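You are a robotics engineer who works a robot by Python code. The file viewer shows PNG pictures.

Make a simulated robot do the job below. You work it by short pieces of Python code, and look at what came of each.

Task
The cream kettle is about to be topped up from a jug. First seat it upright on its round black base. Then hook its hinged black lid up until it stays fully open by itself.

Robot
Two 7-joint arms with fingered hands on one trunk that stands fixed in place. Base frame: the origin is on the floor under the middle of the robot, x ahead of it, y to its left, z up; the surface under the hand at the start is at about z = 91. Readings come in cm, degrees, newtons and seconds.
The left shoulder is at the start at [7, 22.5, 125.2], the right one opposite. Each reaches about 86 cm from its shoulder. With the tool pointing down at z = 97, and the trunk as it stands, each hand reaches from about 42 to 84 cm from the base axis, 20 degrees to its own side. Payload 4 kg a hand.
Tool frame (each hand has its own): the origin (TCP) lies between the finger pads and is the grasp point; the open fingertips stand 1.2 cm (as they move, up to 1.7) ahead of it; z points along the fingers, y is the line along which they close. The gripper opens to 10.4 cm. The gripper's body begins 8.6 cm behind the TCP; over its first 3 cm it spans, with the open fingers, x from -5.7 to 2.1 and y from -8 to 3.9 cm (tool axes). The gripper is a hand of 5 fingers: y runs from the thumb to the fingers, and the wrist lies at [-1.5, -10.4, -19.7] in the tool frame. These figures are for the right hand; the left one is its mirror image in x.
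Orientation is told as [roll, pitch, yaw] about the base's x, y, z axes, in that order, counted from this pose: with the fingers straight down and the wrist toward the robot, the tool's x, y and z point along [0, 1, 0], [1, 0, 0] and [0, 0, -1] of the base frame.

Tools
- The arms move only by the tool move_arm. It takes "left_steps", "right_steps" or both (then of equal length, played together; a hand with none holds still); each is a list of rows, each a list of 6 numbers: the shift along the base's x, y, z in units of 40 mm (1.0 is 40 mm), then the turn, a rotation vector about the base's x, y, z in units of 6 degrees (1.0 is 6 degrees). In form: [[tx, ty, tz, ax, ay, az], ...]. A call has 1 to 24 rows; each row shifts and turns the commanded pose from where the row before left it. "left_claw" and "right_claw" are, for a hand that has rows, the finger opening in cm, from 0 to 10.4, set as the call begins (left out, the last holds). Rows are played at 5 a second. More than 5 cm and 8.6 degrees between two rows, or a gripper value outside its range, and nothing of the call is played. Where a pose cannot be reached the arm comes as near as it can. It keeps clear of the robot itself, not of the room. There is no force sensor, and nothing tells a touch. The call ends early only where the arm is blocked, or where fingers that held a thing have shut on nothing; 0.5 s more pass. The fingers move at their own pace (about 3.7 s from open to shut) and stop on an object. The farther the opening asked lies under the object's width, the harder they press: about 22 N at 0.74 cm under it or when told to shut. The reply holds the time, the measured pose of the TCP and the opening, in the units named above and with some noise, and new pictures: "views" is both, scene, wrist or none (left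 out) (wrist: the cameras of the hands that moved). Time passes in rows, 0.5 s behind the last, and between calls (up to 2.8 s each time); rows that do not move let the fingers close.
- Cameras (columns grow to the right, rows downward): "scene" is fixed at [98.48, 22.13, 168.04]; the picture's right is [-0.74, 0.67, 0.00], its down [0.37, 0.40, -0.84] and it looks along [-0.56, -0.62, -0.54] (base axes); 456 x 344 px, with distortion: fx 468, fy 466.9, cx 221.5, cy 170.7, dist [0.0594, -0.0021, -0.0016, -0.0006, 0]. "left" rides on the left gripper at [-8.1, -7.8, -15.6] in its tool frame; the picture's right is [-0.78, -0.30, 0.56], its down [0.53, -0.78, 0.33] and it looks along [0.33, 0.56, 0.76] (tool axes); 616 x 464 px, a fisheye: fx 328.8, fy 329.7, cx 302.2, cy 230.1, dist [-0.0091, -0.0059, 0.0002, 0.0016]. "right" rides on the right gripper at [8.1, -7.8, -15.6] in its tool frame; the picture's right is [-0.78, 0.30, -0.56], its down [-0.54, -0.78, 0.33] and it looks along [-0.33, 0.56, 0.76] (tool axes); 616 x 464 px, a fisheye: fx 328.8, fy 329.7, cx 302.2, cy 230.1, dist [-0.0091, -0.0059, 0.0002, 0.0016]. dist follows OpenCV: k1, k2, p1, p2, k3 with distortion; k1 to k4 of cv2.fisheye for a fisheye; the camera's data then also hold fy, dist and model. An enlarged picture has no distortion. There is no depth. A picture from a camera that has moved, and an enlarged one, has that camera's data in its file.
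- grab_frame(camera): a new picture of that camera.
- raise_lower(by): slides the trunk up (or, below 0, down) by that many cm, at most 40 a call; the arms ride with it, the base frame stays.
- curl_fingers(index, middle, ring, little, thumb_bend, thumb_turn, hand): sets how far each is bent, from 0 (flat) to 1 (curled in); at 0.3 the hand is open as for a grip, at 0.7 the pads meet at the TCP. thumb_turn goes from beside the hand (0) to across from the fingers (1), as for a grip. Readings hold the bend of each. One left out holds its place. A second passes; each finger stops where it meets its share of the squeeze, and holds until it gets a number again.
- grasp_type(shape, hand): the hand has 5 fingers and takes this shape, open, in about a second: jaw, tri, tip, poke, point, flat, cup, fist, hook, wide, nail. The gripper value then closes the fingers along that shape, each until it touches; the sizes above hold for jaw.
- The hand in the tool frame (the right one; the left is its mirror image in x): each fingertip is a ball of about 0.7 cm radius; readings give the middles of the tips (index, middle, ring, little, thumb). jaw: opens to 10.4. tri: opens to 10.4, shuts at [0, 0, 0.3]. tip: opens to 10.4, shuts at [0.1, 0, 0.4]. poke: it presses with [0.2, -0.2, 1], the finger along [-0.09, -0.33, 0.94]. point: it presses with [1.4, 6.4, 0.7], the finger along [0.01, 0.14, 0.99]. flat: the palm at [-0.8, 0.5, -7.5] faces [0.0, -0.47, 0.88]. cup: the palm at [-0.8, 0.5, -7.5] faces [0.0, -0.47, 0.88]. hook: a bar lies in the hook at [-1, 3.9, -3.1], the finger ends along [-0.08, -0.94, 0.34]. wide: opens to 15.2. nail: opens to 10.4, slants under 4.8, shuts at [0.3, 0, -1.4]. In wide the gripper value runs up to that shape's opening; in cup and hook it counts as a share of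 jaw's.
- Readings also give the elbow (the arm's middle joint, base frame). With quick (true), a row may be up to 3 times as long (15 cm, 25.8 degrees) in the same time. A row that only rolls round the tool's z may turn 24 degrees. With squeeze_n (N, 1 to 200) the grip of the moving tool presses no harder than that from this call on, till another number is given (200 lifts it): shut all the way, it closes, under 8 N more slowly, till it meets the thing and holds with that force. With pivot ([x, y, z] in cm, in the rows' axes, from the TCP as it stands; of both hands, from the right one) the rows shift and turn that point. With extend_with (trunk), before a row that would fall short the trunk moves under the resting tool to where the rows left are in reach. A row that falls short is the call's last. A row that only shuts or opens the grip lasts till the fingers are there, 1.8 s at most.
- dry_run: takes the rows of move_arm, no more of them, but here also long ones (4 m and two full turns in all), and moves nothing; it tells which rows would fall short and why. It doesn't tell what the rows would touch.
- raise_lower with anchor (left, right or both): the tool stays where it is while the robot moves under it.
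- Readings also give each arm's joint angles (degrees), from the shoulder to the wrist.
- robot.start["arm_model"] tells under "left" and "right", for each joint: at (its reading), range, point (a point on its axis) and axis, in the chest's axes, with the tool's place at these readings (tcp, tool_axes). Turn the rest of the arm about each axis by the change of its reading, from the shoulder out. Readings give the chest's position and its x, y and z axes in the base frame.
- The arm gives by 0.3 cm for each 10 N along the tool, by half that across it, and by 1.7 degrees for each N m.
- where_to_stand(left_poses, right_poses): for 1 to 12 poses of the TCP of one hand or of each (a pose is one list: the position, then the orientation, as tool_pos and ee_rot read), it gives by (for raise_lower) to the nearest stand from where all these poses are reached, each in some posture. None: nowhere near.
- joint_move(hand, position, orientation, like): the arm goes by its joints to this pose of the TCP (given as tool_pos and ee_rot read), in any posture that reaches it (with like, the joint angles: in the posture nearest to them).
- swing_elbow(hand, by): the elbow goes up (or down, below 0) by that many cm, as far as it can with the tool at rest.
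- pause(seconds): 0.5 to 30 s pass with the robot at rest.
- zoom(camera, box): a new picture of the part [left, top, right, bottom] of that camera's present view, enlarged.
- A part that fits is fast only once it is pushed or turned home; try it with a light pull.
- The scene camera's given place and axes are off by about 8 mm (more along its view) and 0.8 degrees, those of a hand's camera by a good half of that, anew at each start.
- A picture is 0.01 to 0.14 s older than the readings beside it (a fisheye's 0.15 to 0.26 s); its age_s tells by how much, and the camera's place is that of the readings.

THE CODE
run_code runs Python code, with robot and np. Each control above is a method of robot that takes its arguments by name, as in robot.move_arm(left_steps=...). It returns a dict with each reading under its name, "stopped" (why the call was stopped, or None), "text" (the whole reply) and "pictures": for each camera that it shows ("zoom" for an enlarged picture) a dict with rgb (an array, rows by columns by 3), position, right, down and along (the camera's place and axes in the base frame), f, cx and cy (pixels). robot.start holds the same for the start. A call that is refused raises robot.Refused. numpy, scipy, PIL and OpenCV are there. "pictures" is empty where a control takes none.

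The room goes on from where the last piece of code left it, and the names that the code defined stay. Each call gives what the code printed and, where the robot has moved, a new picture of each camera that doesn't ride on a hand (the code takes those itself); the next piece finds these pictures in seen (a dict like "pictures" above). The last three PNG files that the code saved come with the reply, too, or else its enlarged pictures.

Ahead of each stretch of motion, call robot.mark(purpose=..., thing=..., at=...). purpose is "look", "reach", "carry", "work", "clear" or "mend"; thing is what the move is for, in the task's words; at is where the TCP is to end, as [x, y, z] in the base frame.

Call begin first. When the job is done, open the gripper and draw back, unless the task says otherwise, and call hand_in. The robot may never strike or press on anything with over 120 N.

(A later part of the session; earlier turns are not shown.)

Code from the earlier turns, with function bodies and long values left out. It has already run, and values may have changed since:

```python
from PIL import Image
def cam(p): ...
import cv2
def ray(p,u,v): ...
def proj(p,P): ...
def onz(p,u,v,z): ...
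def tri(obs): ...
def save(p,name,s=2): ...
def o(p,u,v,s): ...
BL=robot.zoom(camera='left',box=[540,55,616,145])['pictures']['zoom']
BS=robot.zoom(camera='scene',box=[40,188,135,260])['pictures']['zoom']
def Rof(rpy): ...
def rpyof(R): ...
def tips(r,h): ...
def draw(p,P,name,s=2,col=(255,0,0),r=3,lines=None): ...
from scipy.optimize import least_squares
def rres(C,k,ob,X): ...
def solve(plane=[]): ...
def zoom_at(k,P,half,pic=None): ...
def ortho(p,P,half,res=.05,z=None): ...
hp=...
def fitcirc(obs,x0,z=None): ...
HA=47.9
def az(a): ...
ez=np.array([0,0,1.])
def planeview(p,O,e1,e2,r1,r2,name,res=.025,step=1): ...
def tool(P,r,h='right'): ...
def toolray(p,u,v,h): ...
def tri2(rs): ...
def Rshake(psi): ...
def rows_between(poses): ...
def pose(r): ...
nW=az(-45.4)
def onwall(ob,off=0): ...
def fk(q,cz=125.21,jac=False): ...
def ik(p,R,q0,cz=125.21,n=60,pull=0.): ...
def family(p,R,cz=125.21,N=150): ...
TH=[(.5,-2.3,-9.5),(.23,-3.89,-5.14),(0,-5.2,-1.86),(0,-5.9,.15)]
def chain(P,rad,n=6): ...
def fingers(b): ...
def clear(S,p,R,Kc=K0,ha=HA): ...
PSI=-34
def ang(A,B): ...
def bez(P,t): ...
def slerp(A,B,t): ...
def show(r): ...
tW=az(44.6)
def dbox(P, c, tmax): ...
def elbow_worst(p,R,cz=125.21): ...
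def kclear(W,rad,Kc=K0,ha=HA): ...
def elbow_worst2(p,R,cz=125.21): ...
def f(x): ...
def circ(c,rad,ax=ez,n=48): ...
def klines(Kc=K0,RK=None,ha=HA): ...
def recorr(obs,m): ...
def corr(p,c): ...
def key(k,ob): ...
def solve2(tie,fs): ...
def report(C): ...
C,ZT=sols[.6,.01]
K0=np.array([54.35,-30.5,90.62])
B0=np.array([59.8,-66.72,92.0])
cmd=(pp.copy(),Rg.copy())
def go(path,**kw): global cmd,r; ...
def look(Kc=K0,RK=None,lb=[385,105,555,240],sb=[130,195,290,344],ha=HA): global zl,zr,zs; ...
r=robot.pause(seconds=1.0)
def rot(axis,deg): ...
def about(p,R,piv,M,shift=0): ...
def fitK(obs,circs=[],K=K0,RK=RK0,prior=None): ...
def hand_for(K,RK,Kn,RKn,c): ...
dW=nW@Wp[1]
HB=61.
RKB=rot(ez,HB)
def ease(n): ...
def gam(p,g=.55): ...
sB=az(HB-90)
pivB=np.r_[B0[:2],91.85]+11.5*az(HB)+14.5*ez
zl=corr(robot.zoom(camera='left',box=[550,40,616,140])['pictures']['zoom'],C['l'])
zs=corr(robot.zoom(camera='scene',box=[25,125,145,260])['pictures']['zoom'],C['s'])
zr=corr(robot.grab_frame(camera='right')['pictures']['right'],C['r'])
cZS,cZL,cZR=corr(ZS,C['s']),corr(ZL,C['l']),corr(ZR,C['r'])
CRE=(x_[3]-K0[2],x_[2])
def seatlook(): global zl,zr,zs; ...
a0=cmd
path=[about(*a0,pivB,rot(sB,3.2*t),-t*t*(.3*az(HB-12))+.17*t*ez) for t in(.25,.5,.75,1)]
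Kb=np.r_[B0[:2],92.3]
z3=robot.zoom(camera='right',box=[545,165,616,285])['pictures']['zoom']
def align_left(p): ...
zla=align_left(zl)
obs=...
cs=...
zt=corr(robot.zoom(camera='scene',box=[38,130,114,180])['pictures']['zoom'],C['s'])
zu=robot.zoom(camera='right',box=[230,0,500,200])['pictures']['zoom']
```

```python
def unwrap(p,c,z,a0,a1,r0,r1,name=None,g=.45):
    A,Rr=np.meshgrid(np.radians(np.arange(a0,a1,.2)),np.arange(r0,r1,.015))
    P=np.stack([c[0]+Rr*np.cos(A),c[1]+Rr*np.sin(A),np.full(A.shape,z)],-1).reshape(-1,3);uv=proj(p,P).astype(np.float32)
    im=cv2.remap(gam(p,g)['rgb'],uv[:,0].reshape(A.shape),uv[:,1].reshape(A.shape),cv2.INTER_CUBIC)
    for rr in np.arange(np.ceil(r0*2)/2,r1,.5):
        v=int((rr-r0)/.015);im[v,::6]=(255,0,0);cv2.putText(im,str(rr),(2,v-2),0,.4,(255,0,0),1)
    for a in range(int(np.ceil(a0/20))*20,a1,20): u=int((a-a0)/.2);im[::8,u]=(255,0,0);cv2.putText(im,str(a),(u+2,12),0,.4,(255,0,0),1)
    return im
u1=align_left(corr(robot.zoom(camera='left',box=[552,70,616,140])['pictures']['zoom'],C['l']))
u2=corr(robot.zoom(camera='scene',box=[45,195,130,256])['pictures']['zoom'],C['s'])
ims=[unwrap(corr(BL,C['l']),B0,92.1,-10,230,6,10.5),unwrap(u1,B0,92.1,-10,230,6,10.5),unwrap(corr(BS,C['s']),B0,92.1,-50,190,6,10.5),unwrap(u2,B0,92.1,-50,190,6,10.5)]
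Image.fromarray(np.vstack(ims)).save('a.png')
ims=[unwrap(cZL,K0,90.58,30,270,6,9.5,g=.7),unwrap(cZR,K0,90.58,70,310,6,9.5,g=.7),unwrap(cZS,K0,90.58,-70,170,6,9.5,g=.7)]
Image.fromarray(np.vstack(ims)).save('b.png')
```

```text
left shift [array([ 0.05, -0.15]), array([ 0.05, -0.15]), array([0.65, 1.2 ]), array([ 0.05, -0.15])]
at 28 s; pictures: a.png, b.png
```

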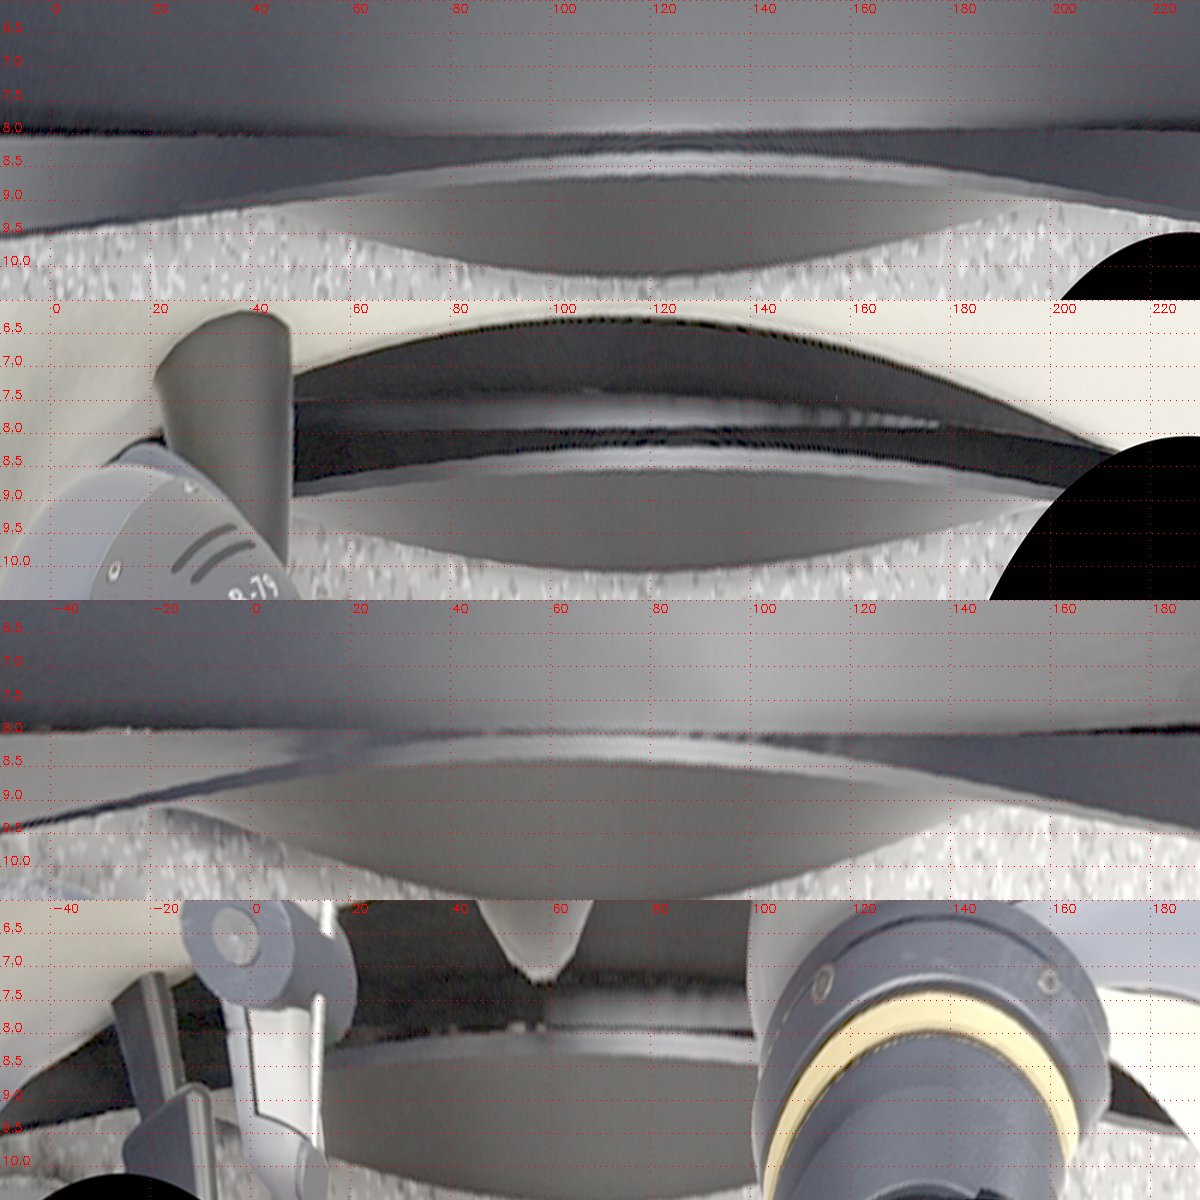

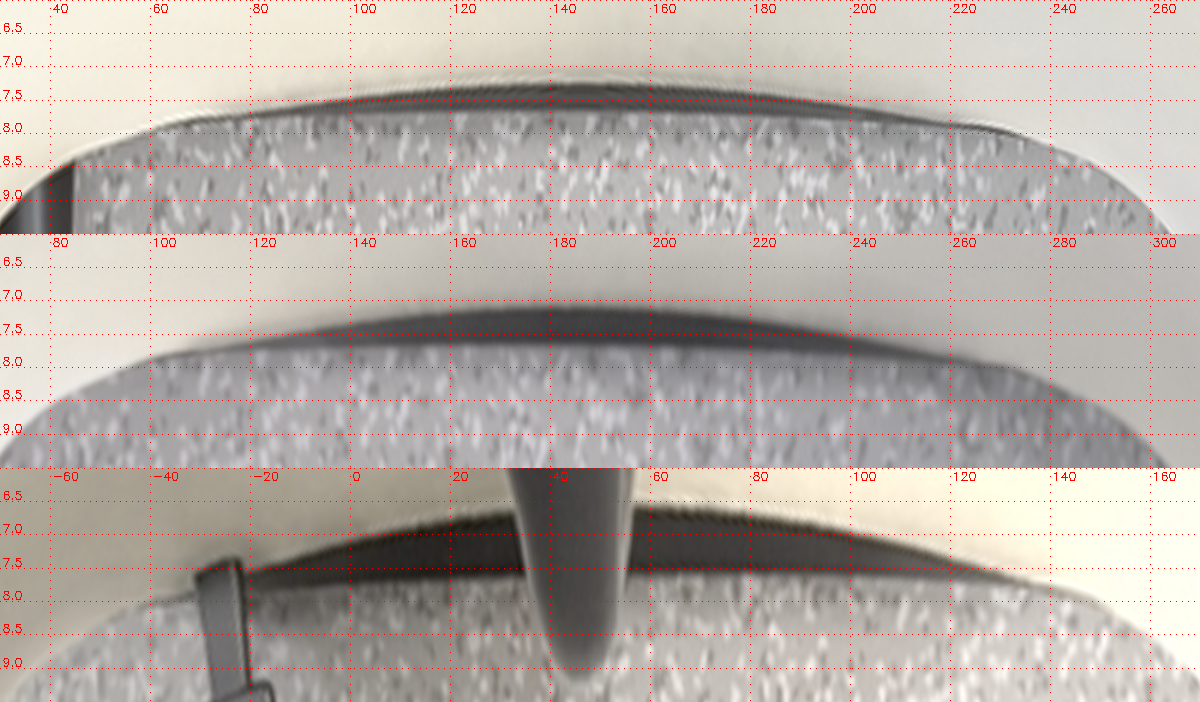

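```python
KB=np.array([59.64,-66.86,92.2]);HB=61.2;RKB=rot(ez,HB);sB=az(HB-90)
for b in(.5,.55,.6):
    S=np.vstack([fingers(b),chain(TH,[1.6,1.1,.85,.7])]);print(b,np.round(clear(S,*pose(r),KB,HB),2),np.round(clear(S,*cmd,KB,HB),2))
barB=KB+12.42*az(HB)+14.1*ez;RgB=Rshake(PSI+HB-HA)
print('bar in tool',(barB-pose(r)[0])@pose(r)[1],(barB-cmd[0])@cmd[1])
robot.mark(purpose='clear',thing="the cream kettle's handle",at=[float(v) for v in barB-RgB@[0,.9,4.3]])
r=robot.curl_fingers(hand='right',index=.5,middle=.5,ring=.5,little=.5);show(r)
a0=cmd;tgt=barB-RgB@[0,.4,-5.7]
go([(a0[0]+(tgt-a0[0])*t,slerp(a0[1],RgB,t)) for t in(.3,.6,.85,1)])
look(KB,RKB,lb=[530,40,616,140],sb=[25,125,145,260])
```

```text
0.5 [ 1.45 -0.21] [ 1.38 -0.06]
0.55 [ 1.65 -0.35] [ 1.6 -0.2]
0.6 [ 1.79 -0.48] [ 1.77 -0.34]
bar in tool [-0.21  0.82 -6.01] [ 0.33  0.81 -6.07]
t 28.9 stopped None
  tool_pos [71.56, -57.32, 106.32]
  ee_rot [90.7, -6.2, -111.5]
  gripper_width 5.85
  shape fingers
  bend [0.85, 0.82, 0.83, 0.68, 0.33, 1.0]
  fingertips [[0.74, -0.15, -3.32], [-1.01, -0.03, -2.66], [-2.64, -0.68, -3.26], [-3.82, 1.42, -1.33], [-1.34, -6.4, -0.23]]
  joint angles [35.7, 25.4, -7.6, 60.5, -65.7, -52.0, 171.4]
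  elbow [25.89, -36.32, 101.92]
  chest [0.07, -0.07, 125.19] left [36.78, -6.36, 140.66]
t 31.0 stopped None
  tool_pos [71.05, -57.45, 106.06]
  ee_rot [89.9, -0.2, -110.9]
  gripper_width 6.67
  shape fingers
  bend [0.71, 0.52, 0.54, 0.5, 0.29, 1.0]
  fingertips [[0.61, 1.6, -0.6], [-1.09, 3.11, 0.28], [-2.73, 3.04, -0.14], [-4.25, 3.59, -1.16], [-1.34, -6.4, -0.23]]
  joint angles [35.0, 24.7, -4.6, 63.4, -59.8, -51.3, 168.5]
  elbow [25.58, -36.09, 101.58]
  chest [0.08, -0.1, 125.19] left [36.79, -6.41, 140.66]
  err [-0.05  0.17 -0.24] 0.3
at 31 s; pictures: scene, a.png, b.png, c.png
```

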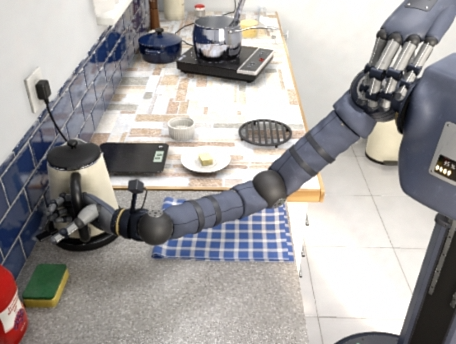

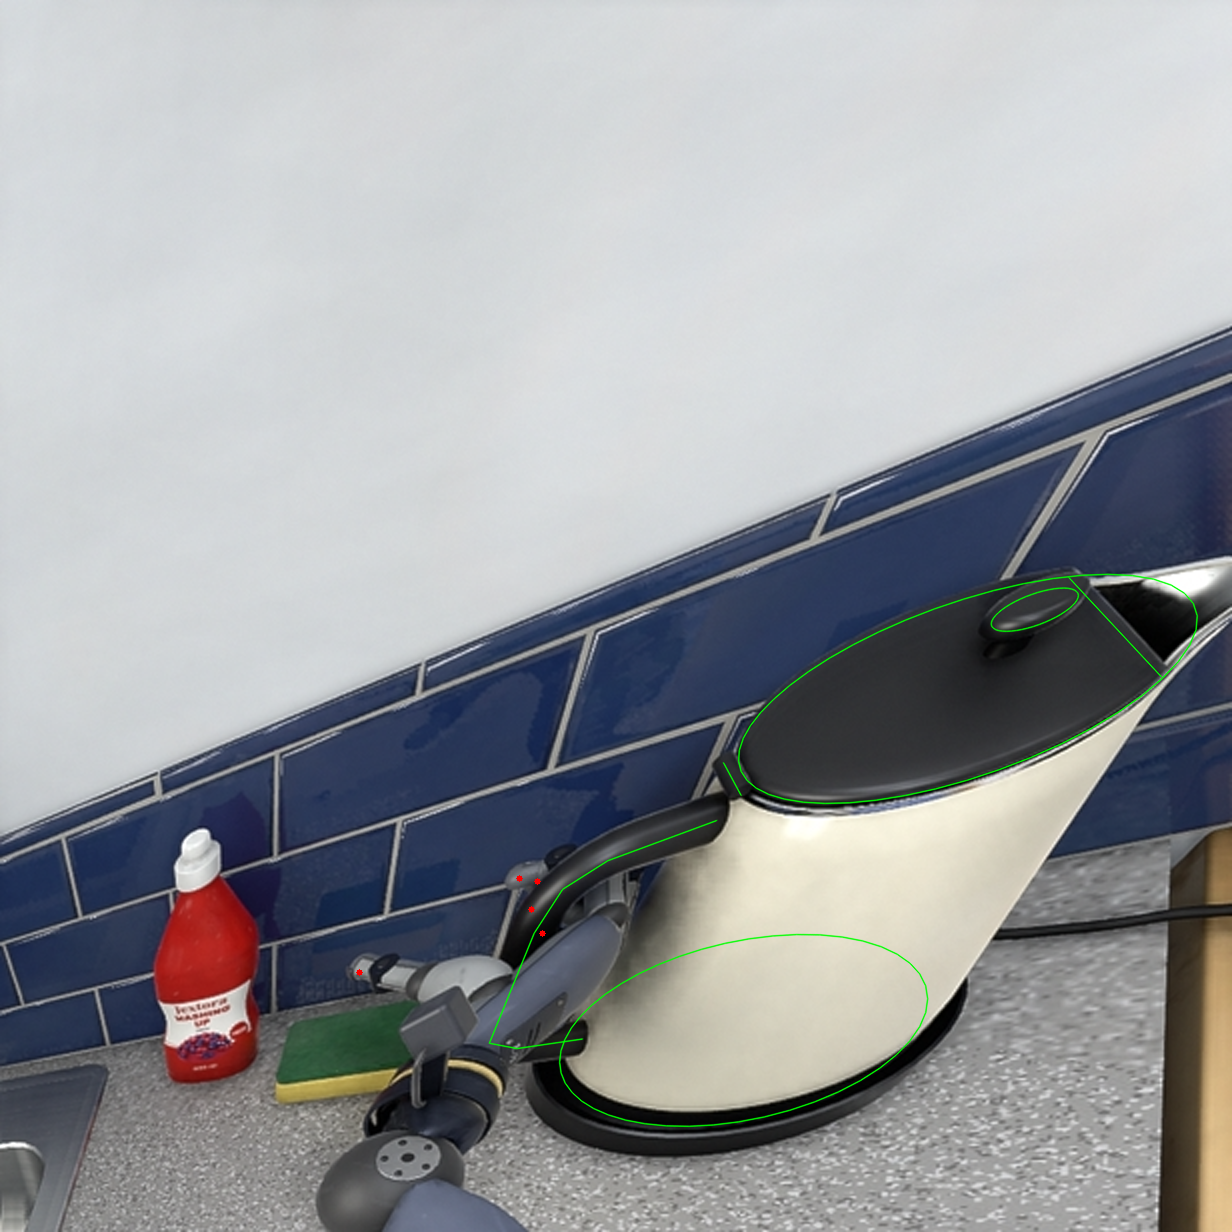

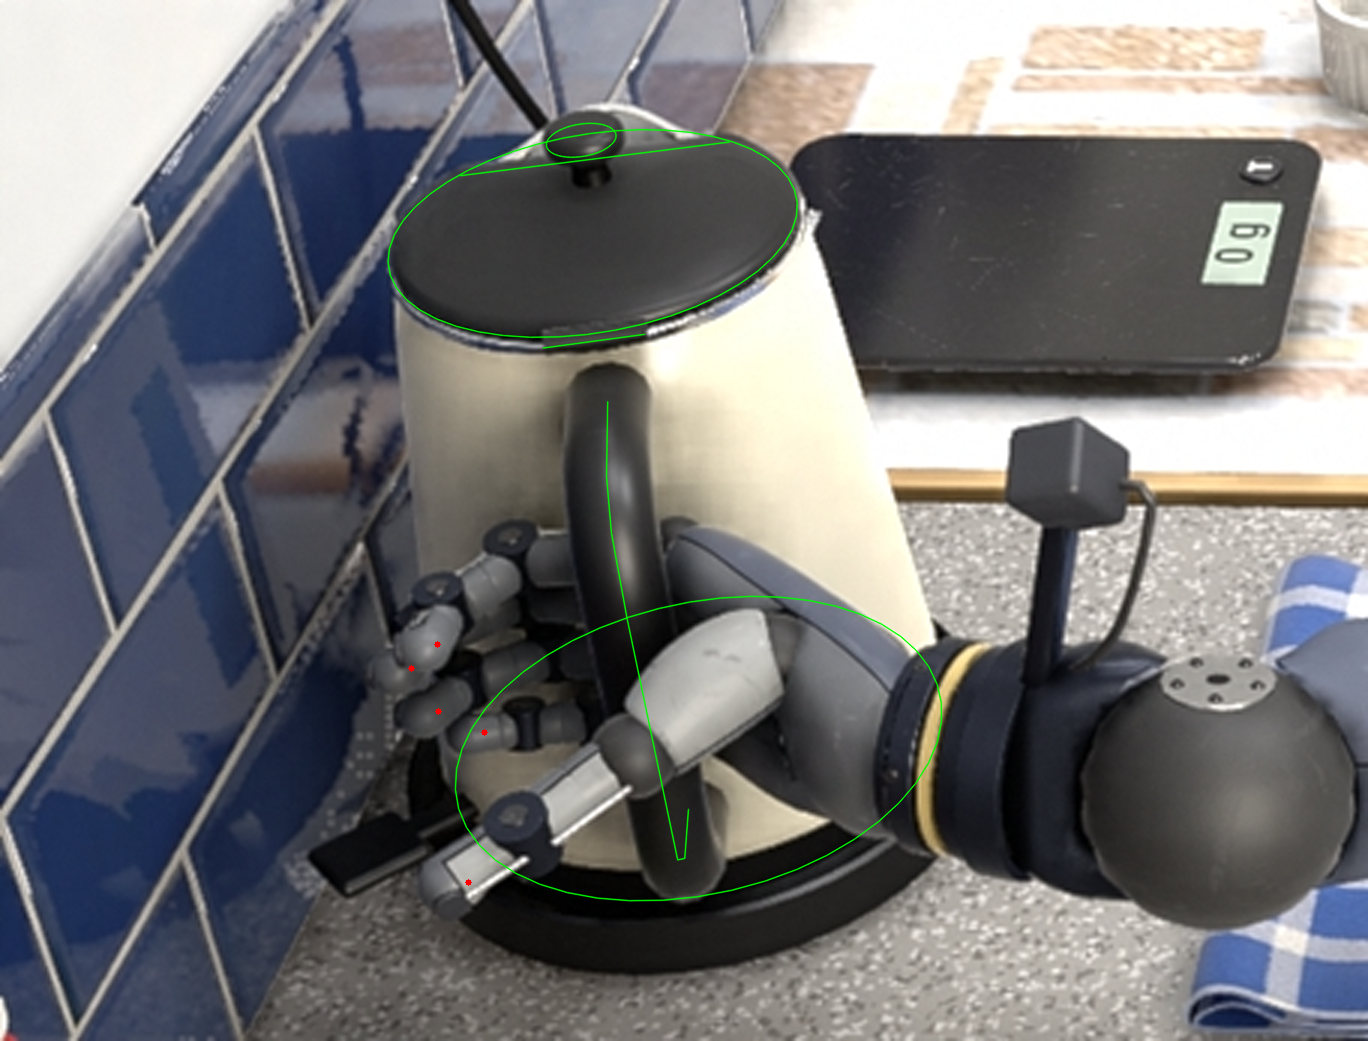

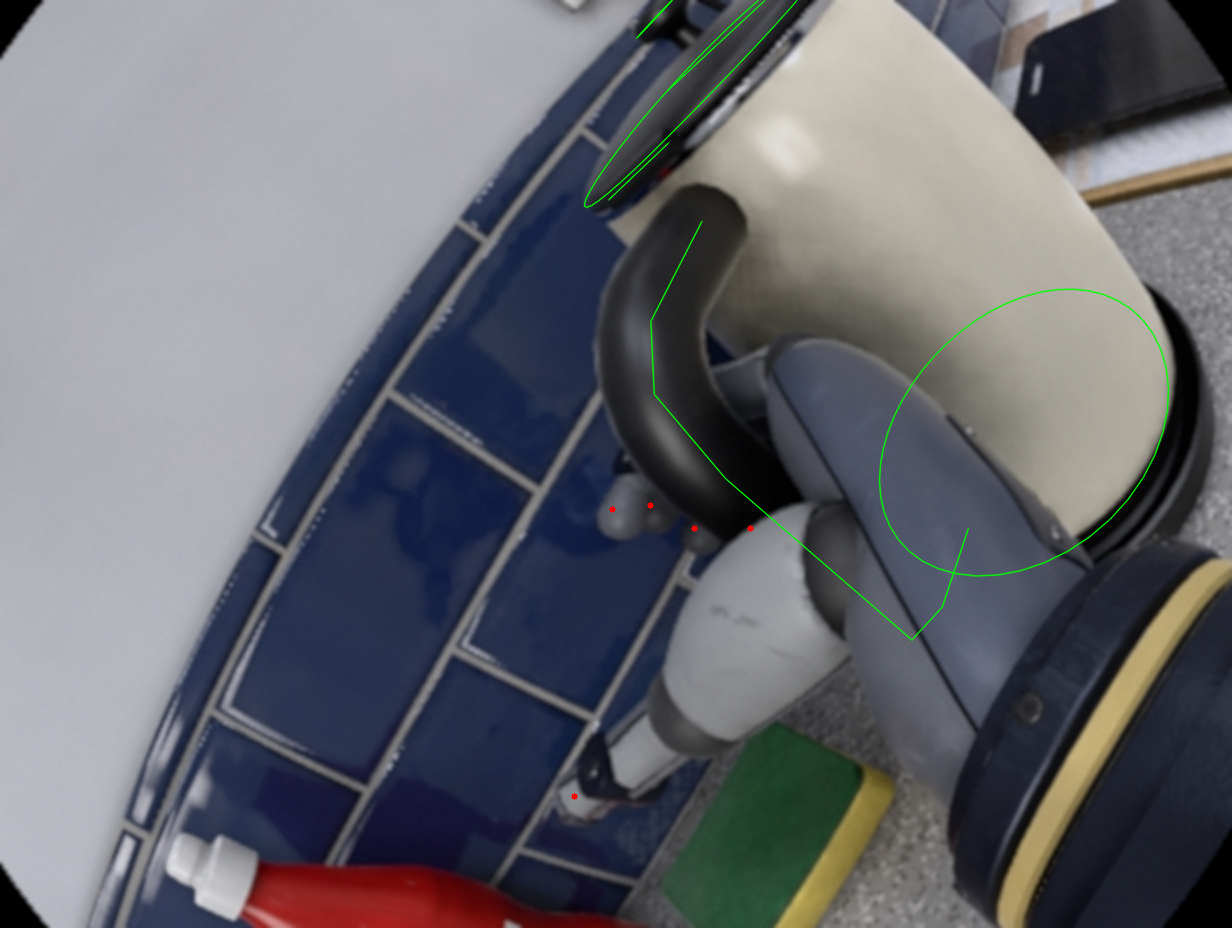

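```python
planeview(cZL,K0+19.55*ez,az(HA),az(HA+90),(-10,0),(-7,7),'a.png',res=.0125)
def index_chain(b):
    a=np.radians([np.interp(b,[.5,.7,1],v) for v in([15,-3,-18],[-8,-25,-105],[-22,-38,-175])]);P=[np.array([1.05,3.05,-7.95])]
    for L,t,x in zip([4.58,2.55,1.58],a,[.85,.68,.5]): P.append(np.array([x,P[-1][1]+L*np.sin(t),P[-1][2]+L*np.cos(t)]))
    return np.array(P)
# kettle surface point cloud in kettle frame
ph,hh=np.meshgrid(np.radians(np.arange(-180,180,2.)),np.r_[np.arange(8,16,.5),np.arange(16,19.56,.15)])
Ro=7.85-.096*hh+2.0*np.exp(-(ph/np.radians(21))**2)*np.clip((hh-15)/4.55,0,1)**1.5
WALLK=np.vstack([np.stack([-(Ro-d)*np.cos(ph),(Ro-d)*np.sin(ph),hh],-1).reshape(-1,3) for d in(0,.2,.42)])
gx,gy=np.meshgrid(np.arange(-4.22,6,.15),np.arange(-6,6,.15));mk=np.hypot(gx,gy)<5.92
LID=np.vstack([np.stack([gx[mk],gy[mk],np.full(mk.sum(),19.68)],1),np.stack([gx[mk],gy[mk],20.75-.65*(np.hypot(gx,gy)[mk]/5.92)**2],1),circ(np.array([-1.26,0,22.2]),1.18),circ(np.array([-1.26,0,22.56]),.9)])
from scipy.spatial import cKDTree
TW,TL=cKDTree(WALLK),cKDTree(LID);HG=np.array([6.24,0,19.91])
def hookR(b,e,dl,rho):
    P=index_chain(b);ft=P[3]-P[2];ft[0]=0;ft/=np.linalg.norm(ft);xt=np.array([1.,0,0]);ut=np.cross(xt,ft)  # pad side
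    f=az(dl)*np.cos(np.radians(e))-ez*np.sin(np.radians(e));u0=az(dl)*np.sin(np.radians(e))+ez*np.cos(np.radians(e));u=u0*np.cos(np.radians(rho))+az(dl+90)*np.sin(np.radians(rho))
    return np.array([f,u,np.cross(f,u)]).T@np.array([ft,ut,np.cross(ft,ut)]),P
PALM=np.array([[x,y,z,1.7] for x in(-4.3,-2,.5) for y,z in[(1.5,-8.8),(-1,-10.2),(-3.5,-11.5)]]+[[-1.5,-6,-14,4],[-1.5,-10.4,-19.7,4.5],[8.1,-7.8,-15.6,2.5]])
qn=np.array(r['right_joint angles'])
for b in(.76,.8):
  for e in(35,45):
    for dl in(0,-15):
      for rho in(50,70,90):
        Rk,P=hookR(b,e,dl,rho);S=chain(P,[1,.88,.8,.7]);O=fingers(.35)[18:];out=[]
        for tip in([-5.5,0,19.6],[-5.1,0,18.8],[-4.1,0,18.5]):
            p=np.array(tip)-Rk@P[3];W=S[:,:3]@Rk.T+p;out+=[(TW.query(W)[0]-S[:,3]).min(),(TL.query(W)[0]-S[:,3]).min()]
        Wo=O[:,:3]@Rk.T+p;Wp_=PALM[:,:3]@Rk.T+p;pw,Rw=KB+RKB@p,RKB@Rk
        q,er=ik(pw,Rw,qn)
        print(b,e,dl,rho,np.round(out,1),'oth %.1f palm %.1f wall %.1f'%((TW.query(Wo)[0]-O[:,3]).min(),(TW.query(Wp_)[0]-PALM[:,3]).min(),(dW-(Wo@RKB.T+KB)@nW-O[:,3]).min()),'turn %.0f'%ang(Rw,RgB),q.round(0),round(er,1),'cam',Wp_[-1].round(0))
```

```text
0.76 35 0 50 [0.6 0.6 0.4 0.5 0.9 0.1] oth 2.0 palm 3.6 wall 6.1 turn 51 [ 27.  53.   3.  82.  -4. -71.  95.] 0.0 cam [ 6.  8. 32.]
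0.76 35 0 70 [0.6 0.6 0.3 0.5 0.7 0.1] oth 2.0 palm 3.3 wall 5.1 turn 41 [  9.  59.   7.  85.  -8. -47. 115.] 0.0 cam [ 4. 13. 29.]
0.76 35 0 90 [0.6 0.6 0.2 0.5 0.5 0. ] oth 2.0 palm 3.2 wall 4.5 turn 39 [  2.  55.  12.  78. -43. -22. 150.] 0.0 cam [ 1. 16. 24.]
0.76 35 -15 50 [0.6 0.6 0.3 0.5 0.7 0.1] oth 1.9 palm 3.1 wall 7.5 turn 52 [ 37.  43.   2.  75. -22. -82.  99.] 0.0 cam [ 7.  5. 32.]
0.76 35 -15 70 [0.6 0.6 0.3 0.5 0.6 0. ] oth 1.8 palm 2.8 wall 6.4 turn 40 [ 20.  48.   6.  83. -24. -62. 113.] 0.0 cam [ 7. 10. 29.]
0.76 35 -15 90 [0.6 0.6 0.2 0.5 0.3 0. ] oth 1.7 palm 2.6 wall 5.7 turn 35 [  9.  51.   7.  81. -43. -42. 141.] 0.0 cam [ 5. 15. 24.]
0.76 45 0 50 [ 0.8  0.6  0.7  0.5  1.3 -0.1] oth 1.7 palm 3.5 wall 6.1 turn 57 [ 27.  52.   0.  82. -12. -71.  93.] 0.0 cam [ 8.  8. 30.]
0.76 45 0 70 [ 0.9  0.6  0.7  0.5  1.1 -0.1] oth 1.8 palm 3.2 wall 5.2 turn 49 [  9.  59.   5.  85. -15. -47. 113.] 0.0 cam [ 5. 13. 27.]
0.76 45 0 90 [ 0.9  0.6  0.6  0.5  0.9 -0.1] oth 2.0 palm 3.1 wall 4.5 turn 48 [  1.  58.  10.  78. -50. -22. 149.] 0.0 cam [ 2. 16. 24.]
0.76 45 -15 50 [ 0.8  0.6  0.7  0.5  1.1 -0.1] oth 1.6 palm 3.0 wall 7.5 turn 59 [ 37.  43.  -2.  74. -29. -81.  96.] 0.0 cam [ 9.  4. 30.]
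0.76 45 -15 70 [ 0.9  0.6  0.6  0.5  1.  -0.1] oth 1.6 palm 2.6 wall 6.4 turn 49 [ 21.  49.   3.  83. -28. -63. 109.] 0.0 cam [ 8. 10. 27.]
0.76 45 -15 90 [ 0.9  0.6  0.6  0.5  0.8 -0.1] oth 1.8 palm 2.6 wall 5.7 turn 45 [  8.  53.   5.  81. -44. -42. 135.] 0.0 cam [ 6. 14. 24.]
0.8 35 0 50 [0.6 0.6 0.4 0.5 1.  0.1] oth 2.4 palm 2.0 wall 6.4 turn 53 [ 31.  44.   0.  76. -33. -72. 104.] 0.0 cam [ 9.  6. 28.]
0.8 35 0 70 [0.6 0.6 0.3 0.5 0.7 0.1] oth 2.5 palm 1.7 wall 5.5 turn 40 [ 18.  47.   4.  79. -40. -54. 126.] 0.0 cam [ 7. 11. 26.]
0.8 35 0 90 [0.6 0.6 0.2 0.5 0.4 0. ] oth 2.6 palm 2.1 wall 4.9 turn 35 [ 13.  49.   2.  72. -66. -42. 165.] 0.0 cam [ 4. 15. 22.]
0.8 35 -15 50 [0.6 0.6 0.4 0.5 0.8 0.1] oth 2.4 palm 1.1 wall 8.1 turn 59 [ 42.  37.  -2.  64. -46. -82. 109.] 0.0 cam [10.  3. 28.]
0.8 35 -15 70 [0.6 0.6 0.3 0.5 0.6 0. ] oth 2.3 palm 0.9 wall 7.1 turn 46 [ 29.  40.   0.  72. -51. -68. 126.] 0.0 cam [10.  8. 26.]
0.8 35 -15 90 [0.6 0.6 0.2 0.5 0.3 0. ] oth 2.4 palm 1.1 wall 6.4 turn 39 [ 21.  44.  -1.  69. -66. -56. 154.] 0.0 cam [ 8. 12. 22.]
0.8 45 0 50 [ 0.8  0.6  0.7  0.5  1.3 -0.1] oth 2.4 palm 1.6 wall 6.5 turn 60 [ 30.  45.  -3.  75. -41. -70. 104.] 0.0 cam [10.  6. 26.]
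0.8 45 0 70 [ 0.9  0.6  0.7  0.5  1.1 -0.1] oth 2.5 palm 1.4 wall 5.6 turn 49 [ 18.  49.   1.  77. -47. -53. 127.] 0.0 cam [ 8. 11. 23.]
0.8 45 0 90 [ 0.9  0.6  0.6  0.5  0.8 -0.1] oth 2.8 palm 2.0 wall 5.0 turn 45 [ 13.  52.  -2.  70. -73. -42. 166.] 0.0 cam [ 5. 15. 20.]
0.8 45 -15 50 [ 0.8  0.6  0.7  0.5  1.2 -0.1] oth 2.3 palm 0.7 wall 8.1 turn 66 [ 41.  38.  -6.  62. -53. -81. 107.] 0.0 cam [11.  2. 26.]
0.8 45 -15 70 [ 0.9  0.6  0.6  0.5  1.  -0.1] oth 2.4 palm 0.7 wall 7.1 turn 54 [ 28.  42.  -3.  71. -56. -67. 124.] 0.0 cam [11.  8. 23.]
0.8 45 -15 90 [ 0.9  0.6  0.5  0.5  0.7 -0.1] oth 2.6 palm 1.1 wall 6.4 turn 48 [ 20.  46.  -4.  69. -70. -56. 152.] 0.0 cam [ 8. 12. 20.]
at 31 s; pictures: a.png
```

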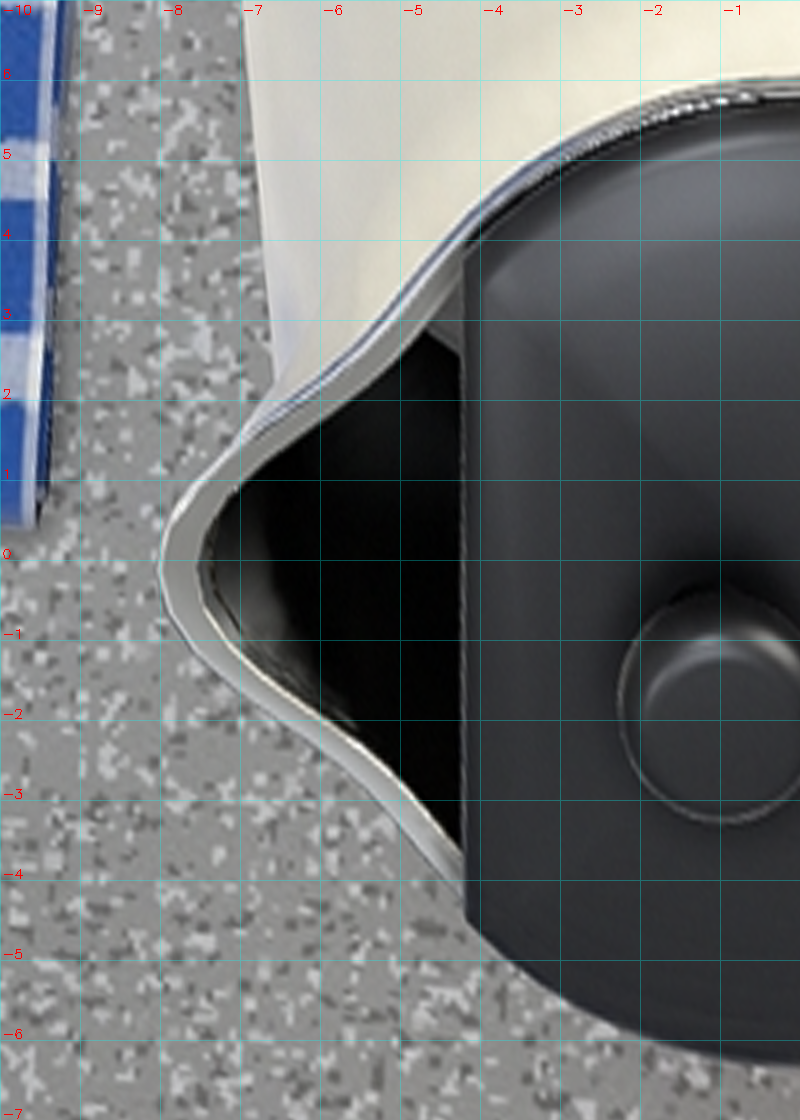

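```python
Rk,PI=hookR(.76,40,3,78);RH=RKB@Rk
def at_tip(tip,R,tiptool): return (KB+RKB@np.array(tip,float)-R@tiptool,R)
pre=at_tip([-6.2,0,22.3],RH,PI[3])
out=[(barB-RgB@[0,y-.1,z],RgB) for y,z in[(.42,-5.5),(.45,-5.1),(.55,-4.5),(.65,-3.8),(.75,-2.9),(.85,-1.8),(.85,-.5),(.8,1.0),(.8,2.7)]]
ex=out[-1][0]
Sall=np.vstack([fingers(.5),fingers(.35)[18:],chain(PI,[1,.88,.8,.7]),chain(TH,[1.6,1.1,.85,.7]),PALM])
S5=np.vstack([fingers(.5),chain(TH,[1.6,1.1,.85,.7]),PALM])
ctrl=[ex,ex-7*RgB[:,2]+.5*ez,pre[0]+RKB@[4,13,4],pre[0]+RKB@[-1,0,4],pre[0]]
tt=np.linspace(0,1,200);PP=np.array([bez(ctrl,t) for t in tt]);sa=np.r_[0,np.cumsum(np.linalg.norm(np.diff(PP,axis=0),axis=1))];print(sa[-1])
def onway(s): 
    t=np.interp(s,sa,tt);u=np.clip((s-2)/(sa[-1]-5),0,1);return (bez(ctrl,t),slerp(RgB,RH,u*u*(3-2*u)))
q=qn
for s in np.linspace(0,sa[-1],18):
    p,R=onway(s);q,e=ik(p,R,q);print(round(s,1),((p-KB)@RKB).round(1),kclear(S5[:,:3]@R.T+p,S5[:,3],KB,HB).round(1),kclear(Sall[:,:3]@R.T+p,Sall[:,3],KB,HB).round(1),kclear(Sall[:144,:3]@R.T+p,Sall[:144,3],KB,HB).round(1),elbow_worst(p,R),fk(q)[2][3].round(0))
print(robot.dry_run(right_steps=rows_between([cmd]+out[-1:]+[onway(s) for s in np.linspace(0,sa[-1],12)[1:]]+[at_tip(t,RH,PI[3]) for t in([-4,0,18.5],[0,0,26],[6,0,29],[9,0,28.5])]))['text'])
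```

```text
29.331440556967223
0.0 [12.7  2.8 14.1] 1.2 -0.2 -0.2 (array([ 49., -38., 105.]), np.float64(5.4), np.float64(10.4)) [ 18. -37.  98.]
1.7 [12.2  4.4 14.4] 1.5 0.1 0.1 (array([ 47., -37., 105.]), np.float64(5.3), np.float64(9.3)) [ 17. -37.  97.]
3.5 [11.3  5.6 15.1] 1.4 0.2 0.2 (array([ 45., -38., 106.]), np.float64(5.3), np.float64(8.3)) [ 16. -37.  97.]
5.2 [10.1  6.6 16. ] 1.3 0.0 0.0 (array([ 44., -38., 107.]), np.float64(5.4), np.float64(7.5)) [ 14. -38.  97.]
6.9 [ 8.8  7.2 16.9] 1.0 -0.1 -0.1 (array([ 42., -39., 108.]), np.float64(5.6), np.float64(6.9)) [ 13. -40.  98.]
8.6 [ 7.4  7.6 17.8] 0.6 -0.3 -0.3 (array([ 41., -41., 109.]), np.float64(5.8), np.float64(6.4)) [ 12. -41.  98.]
10.4 [ 6.   7.9 18.7] 0.2 -0.4 -0.4 (array([ 40., -42., 110.]), np.float64(5.8), np.float64(6.1)) [ 10. -43.  99.]
12.1 [ 4.5  7.9 19.7] -0.1 -0.5 -0.5 (array([ 38., -44., 111.]), np.float64(5.8), np.float64(6.0)) [  9. -45. 101.]
13.8 [ 3.   7.7 20.6] -0.4 -0.4 -0.4 (array([ 37., -46., 112.]), np.float64(5.7), np.float64(6.1)) [  8. -47. 103.]
15.5 [ 1.6  7.3 21.4] -0.0 -0.0 -0.0 (array([ 37., -48., 113.]), np.float64(5.4), np.float64(6.3)) [  7. -48. 105.]
17.3 [ 0.1  6.8 22.2] 0.2 0.2 0.2 (array([ 36., -50., 115.]), np.float64(5.3), np.float64(6.7)) [  6. -50. 107.]
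19.0 [-1.3  6.1 22.9] 1.1 1.1 1.1 (array([ 36., -52., 116.]), np.float64(5.6), np.float64(7.2)) [  5. -51. 109.]
20.7 [-2.6  5.1 23.4] 1.0 1.0 2.0 (array([ 36., -54., 117.]), np.float64(6.4), np.float64(7.9)) [  5. -52. 110.]
22.4 [-3.9  4.  23.8] -0.1 -0.1 2.9 (array([ 36., -56., 117.]), np.float64(7.4), np.float64(8.6)) [  5. -53. 112.]
24.2 [-5.   2.8 24. ] -0.2 -0.2 3.3 (array([ 36., -58., 118.]), np.float64(8.3), np.float64(9.4)) [  6. -53. 113.]
25.9 [-6.   1.4 23.9] -0.4 -0.4 3.1 (array([ 37., -59., 118.]), np.float64(9.2), np.float64(10.2)) [  7. -54. 114.]
27.6 [-6.7 -0.1 23.3] -1.0 -1.0 2.5 (array([ 38., -60., 117.]), np.float64(9.9), np.float64(10.9)) [  8. -54. 114.]
29.3 [-6.7 -0.9 21.9] -2.4 -2.4 1.1 (array([ 39., -61., 116.]), np.float64(9.9), np.float64(10.9)) [  8. -53. 114.]
every row is in reach
right fingertips at the last pose, as now bent (base frame): [[64.3, -60.7, 121.7], [64.4, -63.0, 120.9], [63.2, -63.6, 119.8], [61.6, -64.7, 119.3], [63.5, -54.9, 116.0]]
at 31 s; pictures: scene
```

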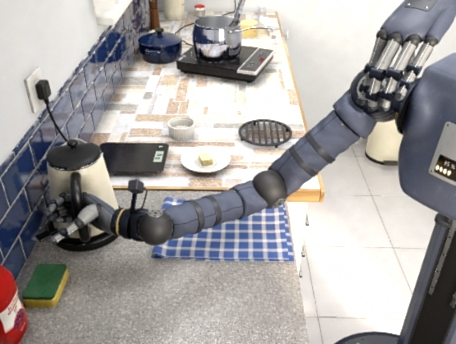

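```python
e1=np.array([12.2,-41.8,90.6]);tc=(np.array([4.0,-35.2,90.8]),0)
THa=chain([(.5,-2.3,-9.5),(3.3,-.5,-7),(4.3,1.8,-5),(4.2,3.5,-4)],[1.6,1.1,.85,.7])
Sf=np.vstack([fingers(.5)[::2],fingers(.35)[18::2],chain(PI,[1,.88,.8,.7])[::2],PALM,THa[::2]])
pre=at_tip([-6.3,0,22.8],RH,PI[3]);tn=np.linspace(0,1,22)
def mk(x):
    ctrl=[ex,ex-x[0]*RgB[:,2],x[1:4],x[4:7],pre[0]+RKB@[-.8,0,2.5],pre[0]]
    return [(bez(ctrl,t),slerp(RgB,RH,float(bez([0,0,x[7],x[8],1,1],t)))) for t in tn]
def f(x):
    P=mk(x);res=[]
    for i in range(1,len(P)):
        p,R=P[i];d0=np.linalg.norm(p-ex);d1=np.linalg.norm(p-pre[0]);Sx=S5[::2] if d0<7 else Sf
        need=min(2.3,1.2+.3*d0,1.4+.3*d1);_,a,b=elbow_worst2(p,R)
        res+=list(p-P[i-1][0])+[ang(R,P[i-1][1])*.3,6*max(0,need-kclear(Sx[:,:3]@R.T+p,Sx[:,3],KB,HB))]
        if i>1: res+=list(3*(p-2*P[i-1][0]+P[i-2][0]))
        res.append(.6*max(0,min(d0*.8,9)-(p[2]-ex[2])) if d1>8 else 0)
    return res
x0=np.r_[3,KB+RKB@[13,7,27],KB+RKB@[0,8,30],.2,.8]
x=least_squares(f,x0,bounds=([2]+[-200]*6+[0,0],[6]+[200]*6+[1,1]),max_nfev=40).x
way=mk(x);q=qn
for p,R in way:
    q,e=ik(p,R,q);print(((p-KB)@RKB).round(1),round(ang(R,RgB)),kclear(S5[:,:3]@R.T+p,S5[:,3],KB,HB).round(1),kclear(Sf[:,:3]@R.T+p,Sf[:,3],KB,HB).round(1),elbow_worst(p,R),fk(q)[2][3].round(0))
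print(robot.dry_run(right_steps=rows_between([cmd]+way))['text'])
```

```text
[12.7  2.8 14.1] 0 1.2 -0.2 (array([ 49., -38., 105.]), np.float64(5.8), np.float64(10.9)) [ 18. -37.  98.]
[12.6  3.9 14.4] 1 1.6 0.2 (array([ 47., -37., 105.]), np.float64(5.7), np.float64(10.2)) [ 17. -37.  97.]
[12.4  5.1 15.3] 2 2.1 0.8 (array([ 46., -37., 106.]), np.float64(5.7), np.float64(9.4)) [ 16. -37.  97.]
[12.2  6.2 16.5] 4 2.6 1.4 (array([ 45., -37., 107.]), np.float64(5.7), np.float64(8.8)) [ 15. -38.  97.]
[11.8  7.2 17.9] 7 3.1 1.9 (array([ 43., -37., 109.]), np.float64(5.8), np.float64(8.4)) [ 15. -39.  97.]
[11.3  8.  19.3] 10 3.4 2.2 (array([ 42., -37., 110.]), np.float64(5.8), np.float64(8.0)) [ 14. -40.  98.]
[10.7  8.7 20.6] 12 3.5 2.4 (array([ 41., -38., 112.]), np.float64(5.9), np.float64(7.8)) [ 13. -41.  99.]
[ 9.9  9.1 21.8] 15 3.4 2.4 (array([ 40., -39., 113.]), np.float64(5.9), np.float64(7.6)) [ 12. -42.  99.]
[ 8.9  9.2 22.8] 18 3.0 2.3 (array([ 39., -40., 114.]), np.float64(5.9), np.float64(7.5)) [ 12. -44. 100.]
[ 7.8  9.1 23.6] 20 2.5 2.3 (array([ 39., -41., 115.]), np.float64(5.8), np.float64(7.5)) [ 11. -45. 101.]
[ 6.5  8.8 24.2] 23 2.2 2.4 (array([ 38., -43., 116.]), np.float64(5.7), np.float64(7.6)) [ 10. -46. 102.]
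[ 5.1  8.2 24.6] 25 2.1 2.3 (array([ 38., -44., 117.]), np.float64(5.7), np.float64(7.7)) [ 10. -47. 103.]
[ 3.5  7.5 24.8] 27 2.2 2.3 (array([ 37., -46., 117.]), np.float64(5.8), np.float64(7.9)) [  9. -48. 105.]
[ 1.9  6.5 24.8] 29 2.1 2.3 (array([ 37., -48., 117.]), np.float64(6.1), np.float64(8.2)) [  8. -49. 106.]
[ 0.3  5.4 24.8] 32 2.1 2.3 (array([ 37., -51., 117.]), np.float64(6.6), np.float64(8.6)) [  8. -50. 107.]
[-1.3  4.3 24.6] 34 1.3 2.5 (array([ 37., -53., 117.]), np.float64(7.3), np.float64(9.1)) [  8. -51. 108.]
[-2.8  3.1 24.3] 36 0.4 2.7 (array([ 37., -55., 117.]), np.float64(8.0), np.float64(9.6)) [  8. -51. 109.]
[-4.2  1.9 24. ] 38 0.0 2.8 (array([ 38., -57., 117.]), np.float64(8.8), np.float64(10.2)) [  8. -52. 110.]
[-5.3  0.8 23.7] 41 -0.4 2.9 (array([ 38., -59., 117.]), np.float64(9.5), np.float64(10.8)) [  8. -52. 111.]
[-6.2 -0.1 23.3] 42 -0.9 2.8 (array([ 38., -60., 117.]), np.float64(10.1), np.float64(11.3)) [  8. -53. 112.]
[-6.7 -0.6 22.9] 44 -1.4 2.4 (array([ 38., -61., 117.]), np.float64(10.5), np.float64(11.6)) [  9. -53. 112.]
[-6.8 -0.9 22.4] 44 -1.9 1.9 (array([ 39., -61., 116.]), np.float64(10.5), np.float64(11.6)) [  9. -53. 112.]
every row is in reach
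right fingertips at the last pose, as now bent (base frame): [[57.0, -74.1, 116.0], [57.0, -76.4, 115.1], [55.8, -77.0, 114.1], [54.2, -78.1, 113.6], [56.1, -68.3, 110.3]]
at 31 s; pictures: scene
```

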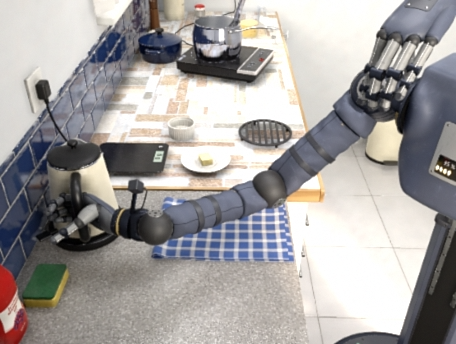

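```python
z=corr(robot.zoom(camera='scene',box=[215,140,325,230])['pictures']['zoom'],C['s']);El=np.array(r['right_elbow']);v=El-z['position'];v/=np.linalg.norm(v)
draw(z,[El,fk(qn)[2][3]],'a.png',3,lines=[circ(El,4.,v),circ(El,5.,v),np.array([e1,e1+35*tW])])
```

```text
at 31 s; pictures: a.png
```

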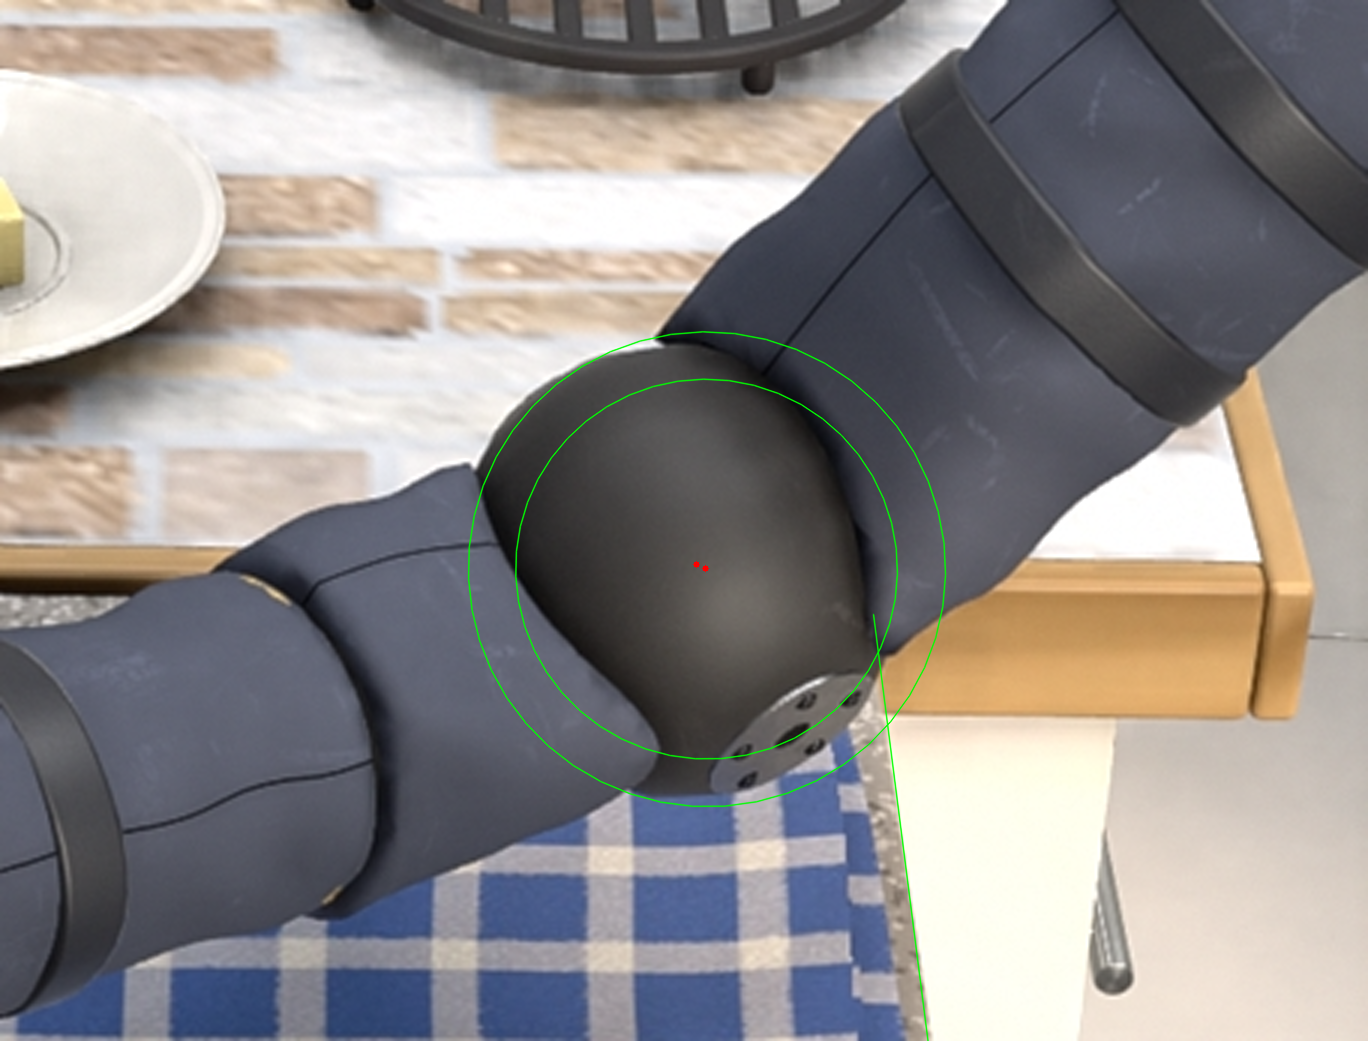

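```python
out=[(barB-RgB@[0,y-.1,z],RgB) for y,z in[(.42,-5.55),(.45,-5.25),(.5,-4.8),(.6,-4.2),(.7,-3.5),(.75,-2.7),(.8,-1.7),(.8,-.5),(.8,1.0),(.9,2.7),(1.4,4.2),(1.8,5.0)]]
robot.mark(purpose='clear',thing="the cream kettle's handle",at=[float(v) for v in out[-1][0]])
go(out)
look(KB,RKB,lb=[530,40,616,140],sb=[25,125,145,260])
```

```text
t 33.9 stopped None
  tool_pos [61.51, -52.58, 106.31]
  ee_rot [90.0, -0.2, -110.9]
  gripper_width 8.38
  shape fingers
  bend [0.5, 0.5, 0.5, 0.5, 0.34, 1.0]
  fingertips [[0.62, 3.32, 0.41], [-1.11, 3.39, 0.4], [-2.68, 3.31, 0.06], [-4.25, 3.59, -1.16], [-1.37, -6.3, -0.21]]
  joint angles [15.4, 25.2, -1.5, 93.8, -54.2, -62.5, 159.4]
  elbow [16.63, -36.31, 96.81]
  chest [0.05, -0.07, 125.14] left [36.76, -6.36, 140.66]
  err [-0.04  0.04  0.01] 0.28
at 34 s; pictures: scene, a.png, b.png, c.png
```

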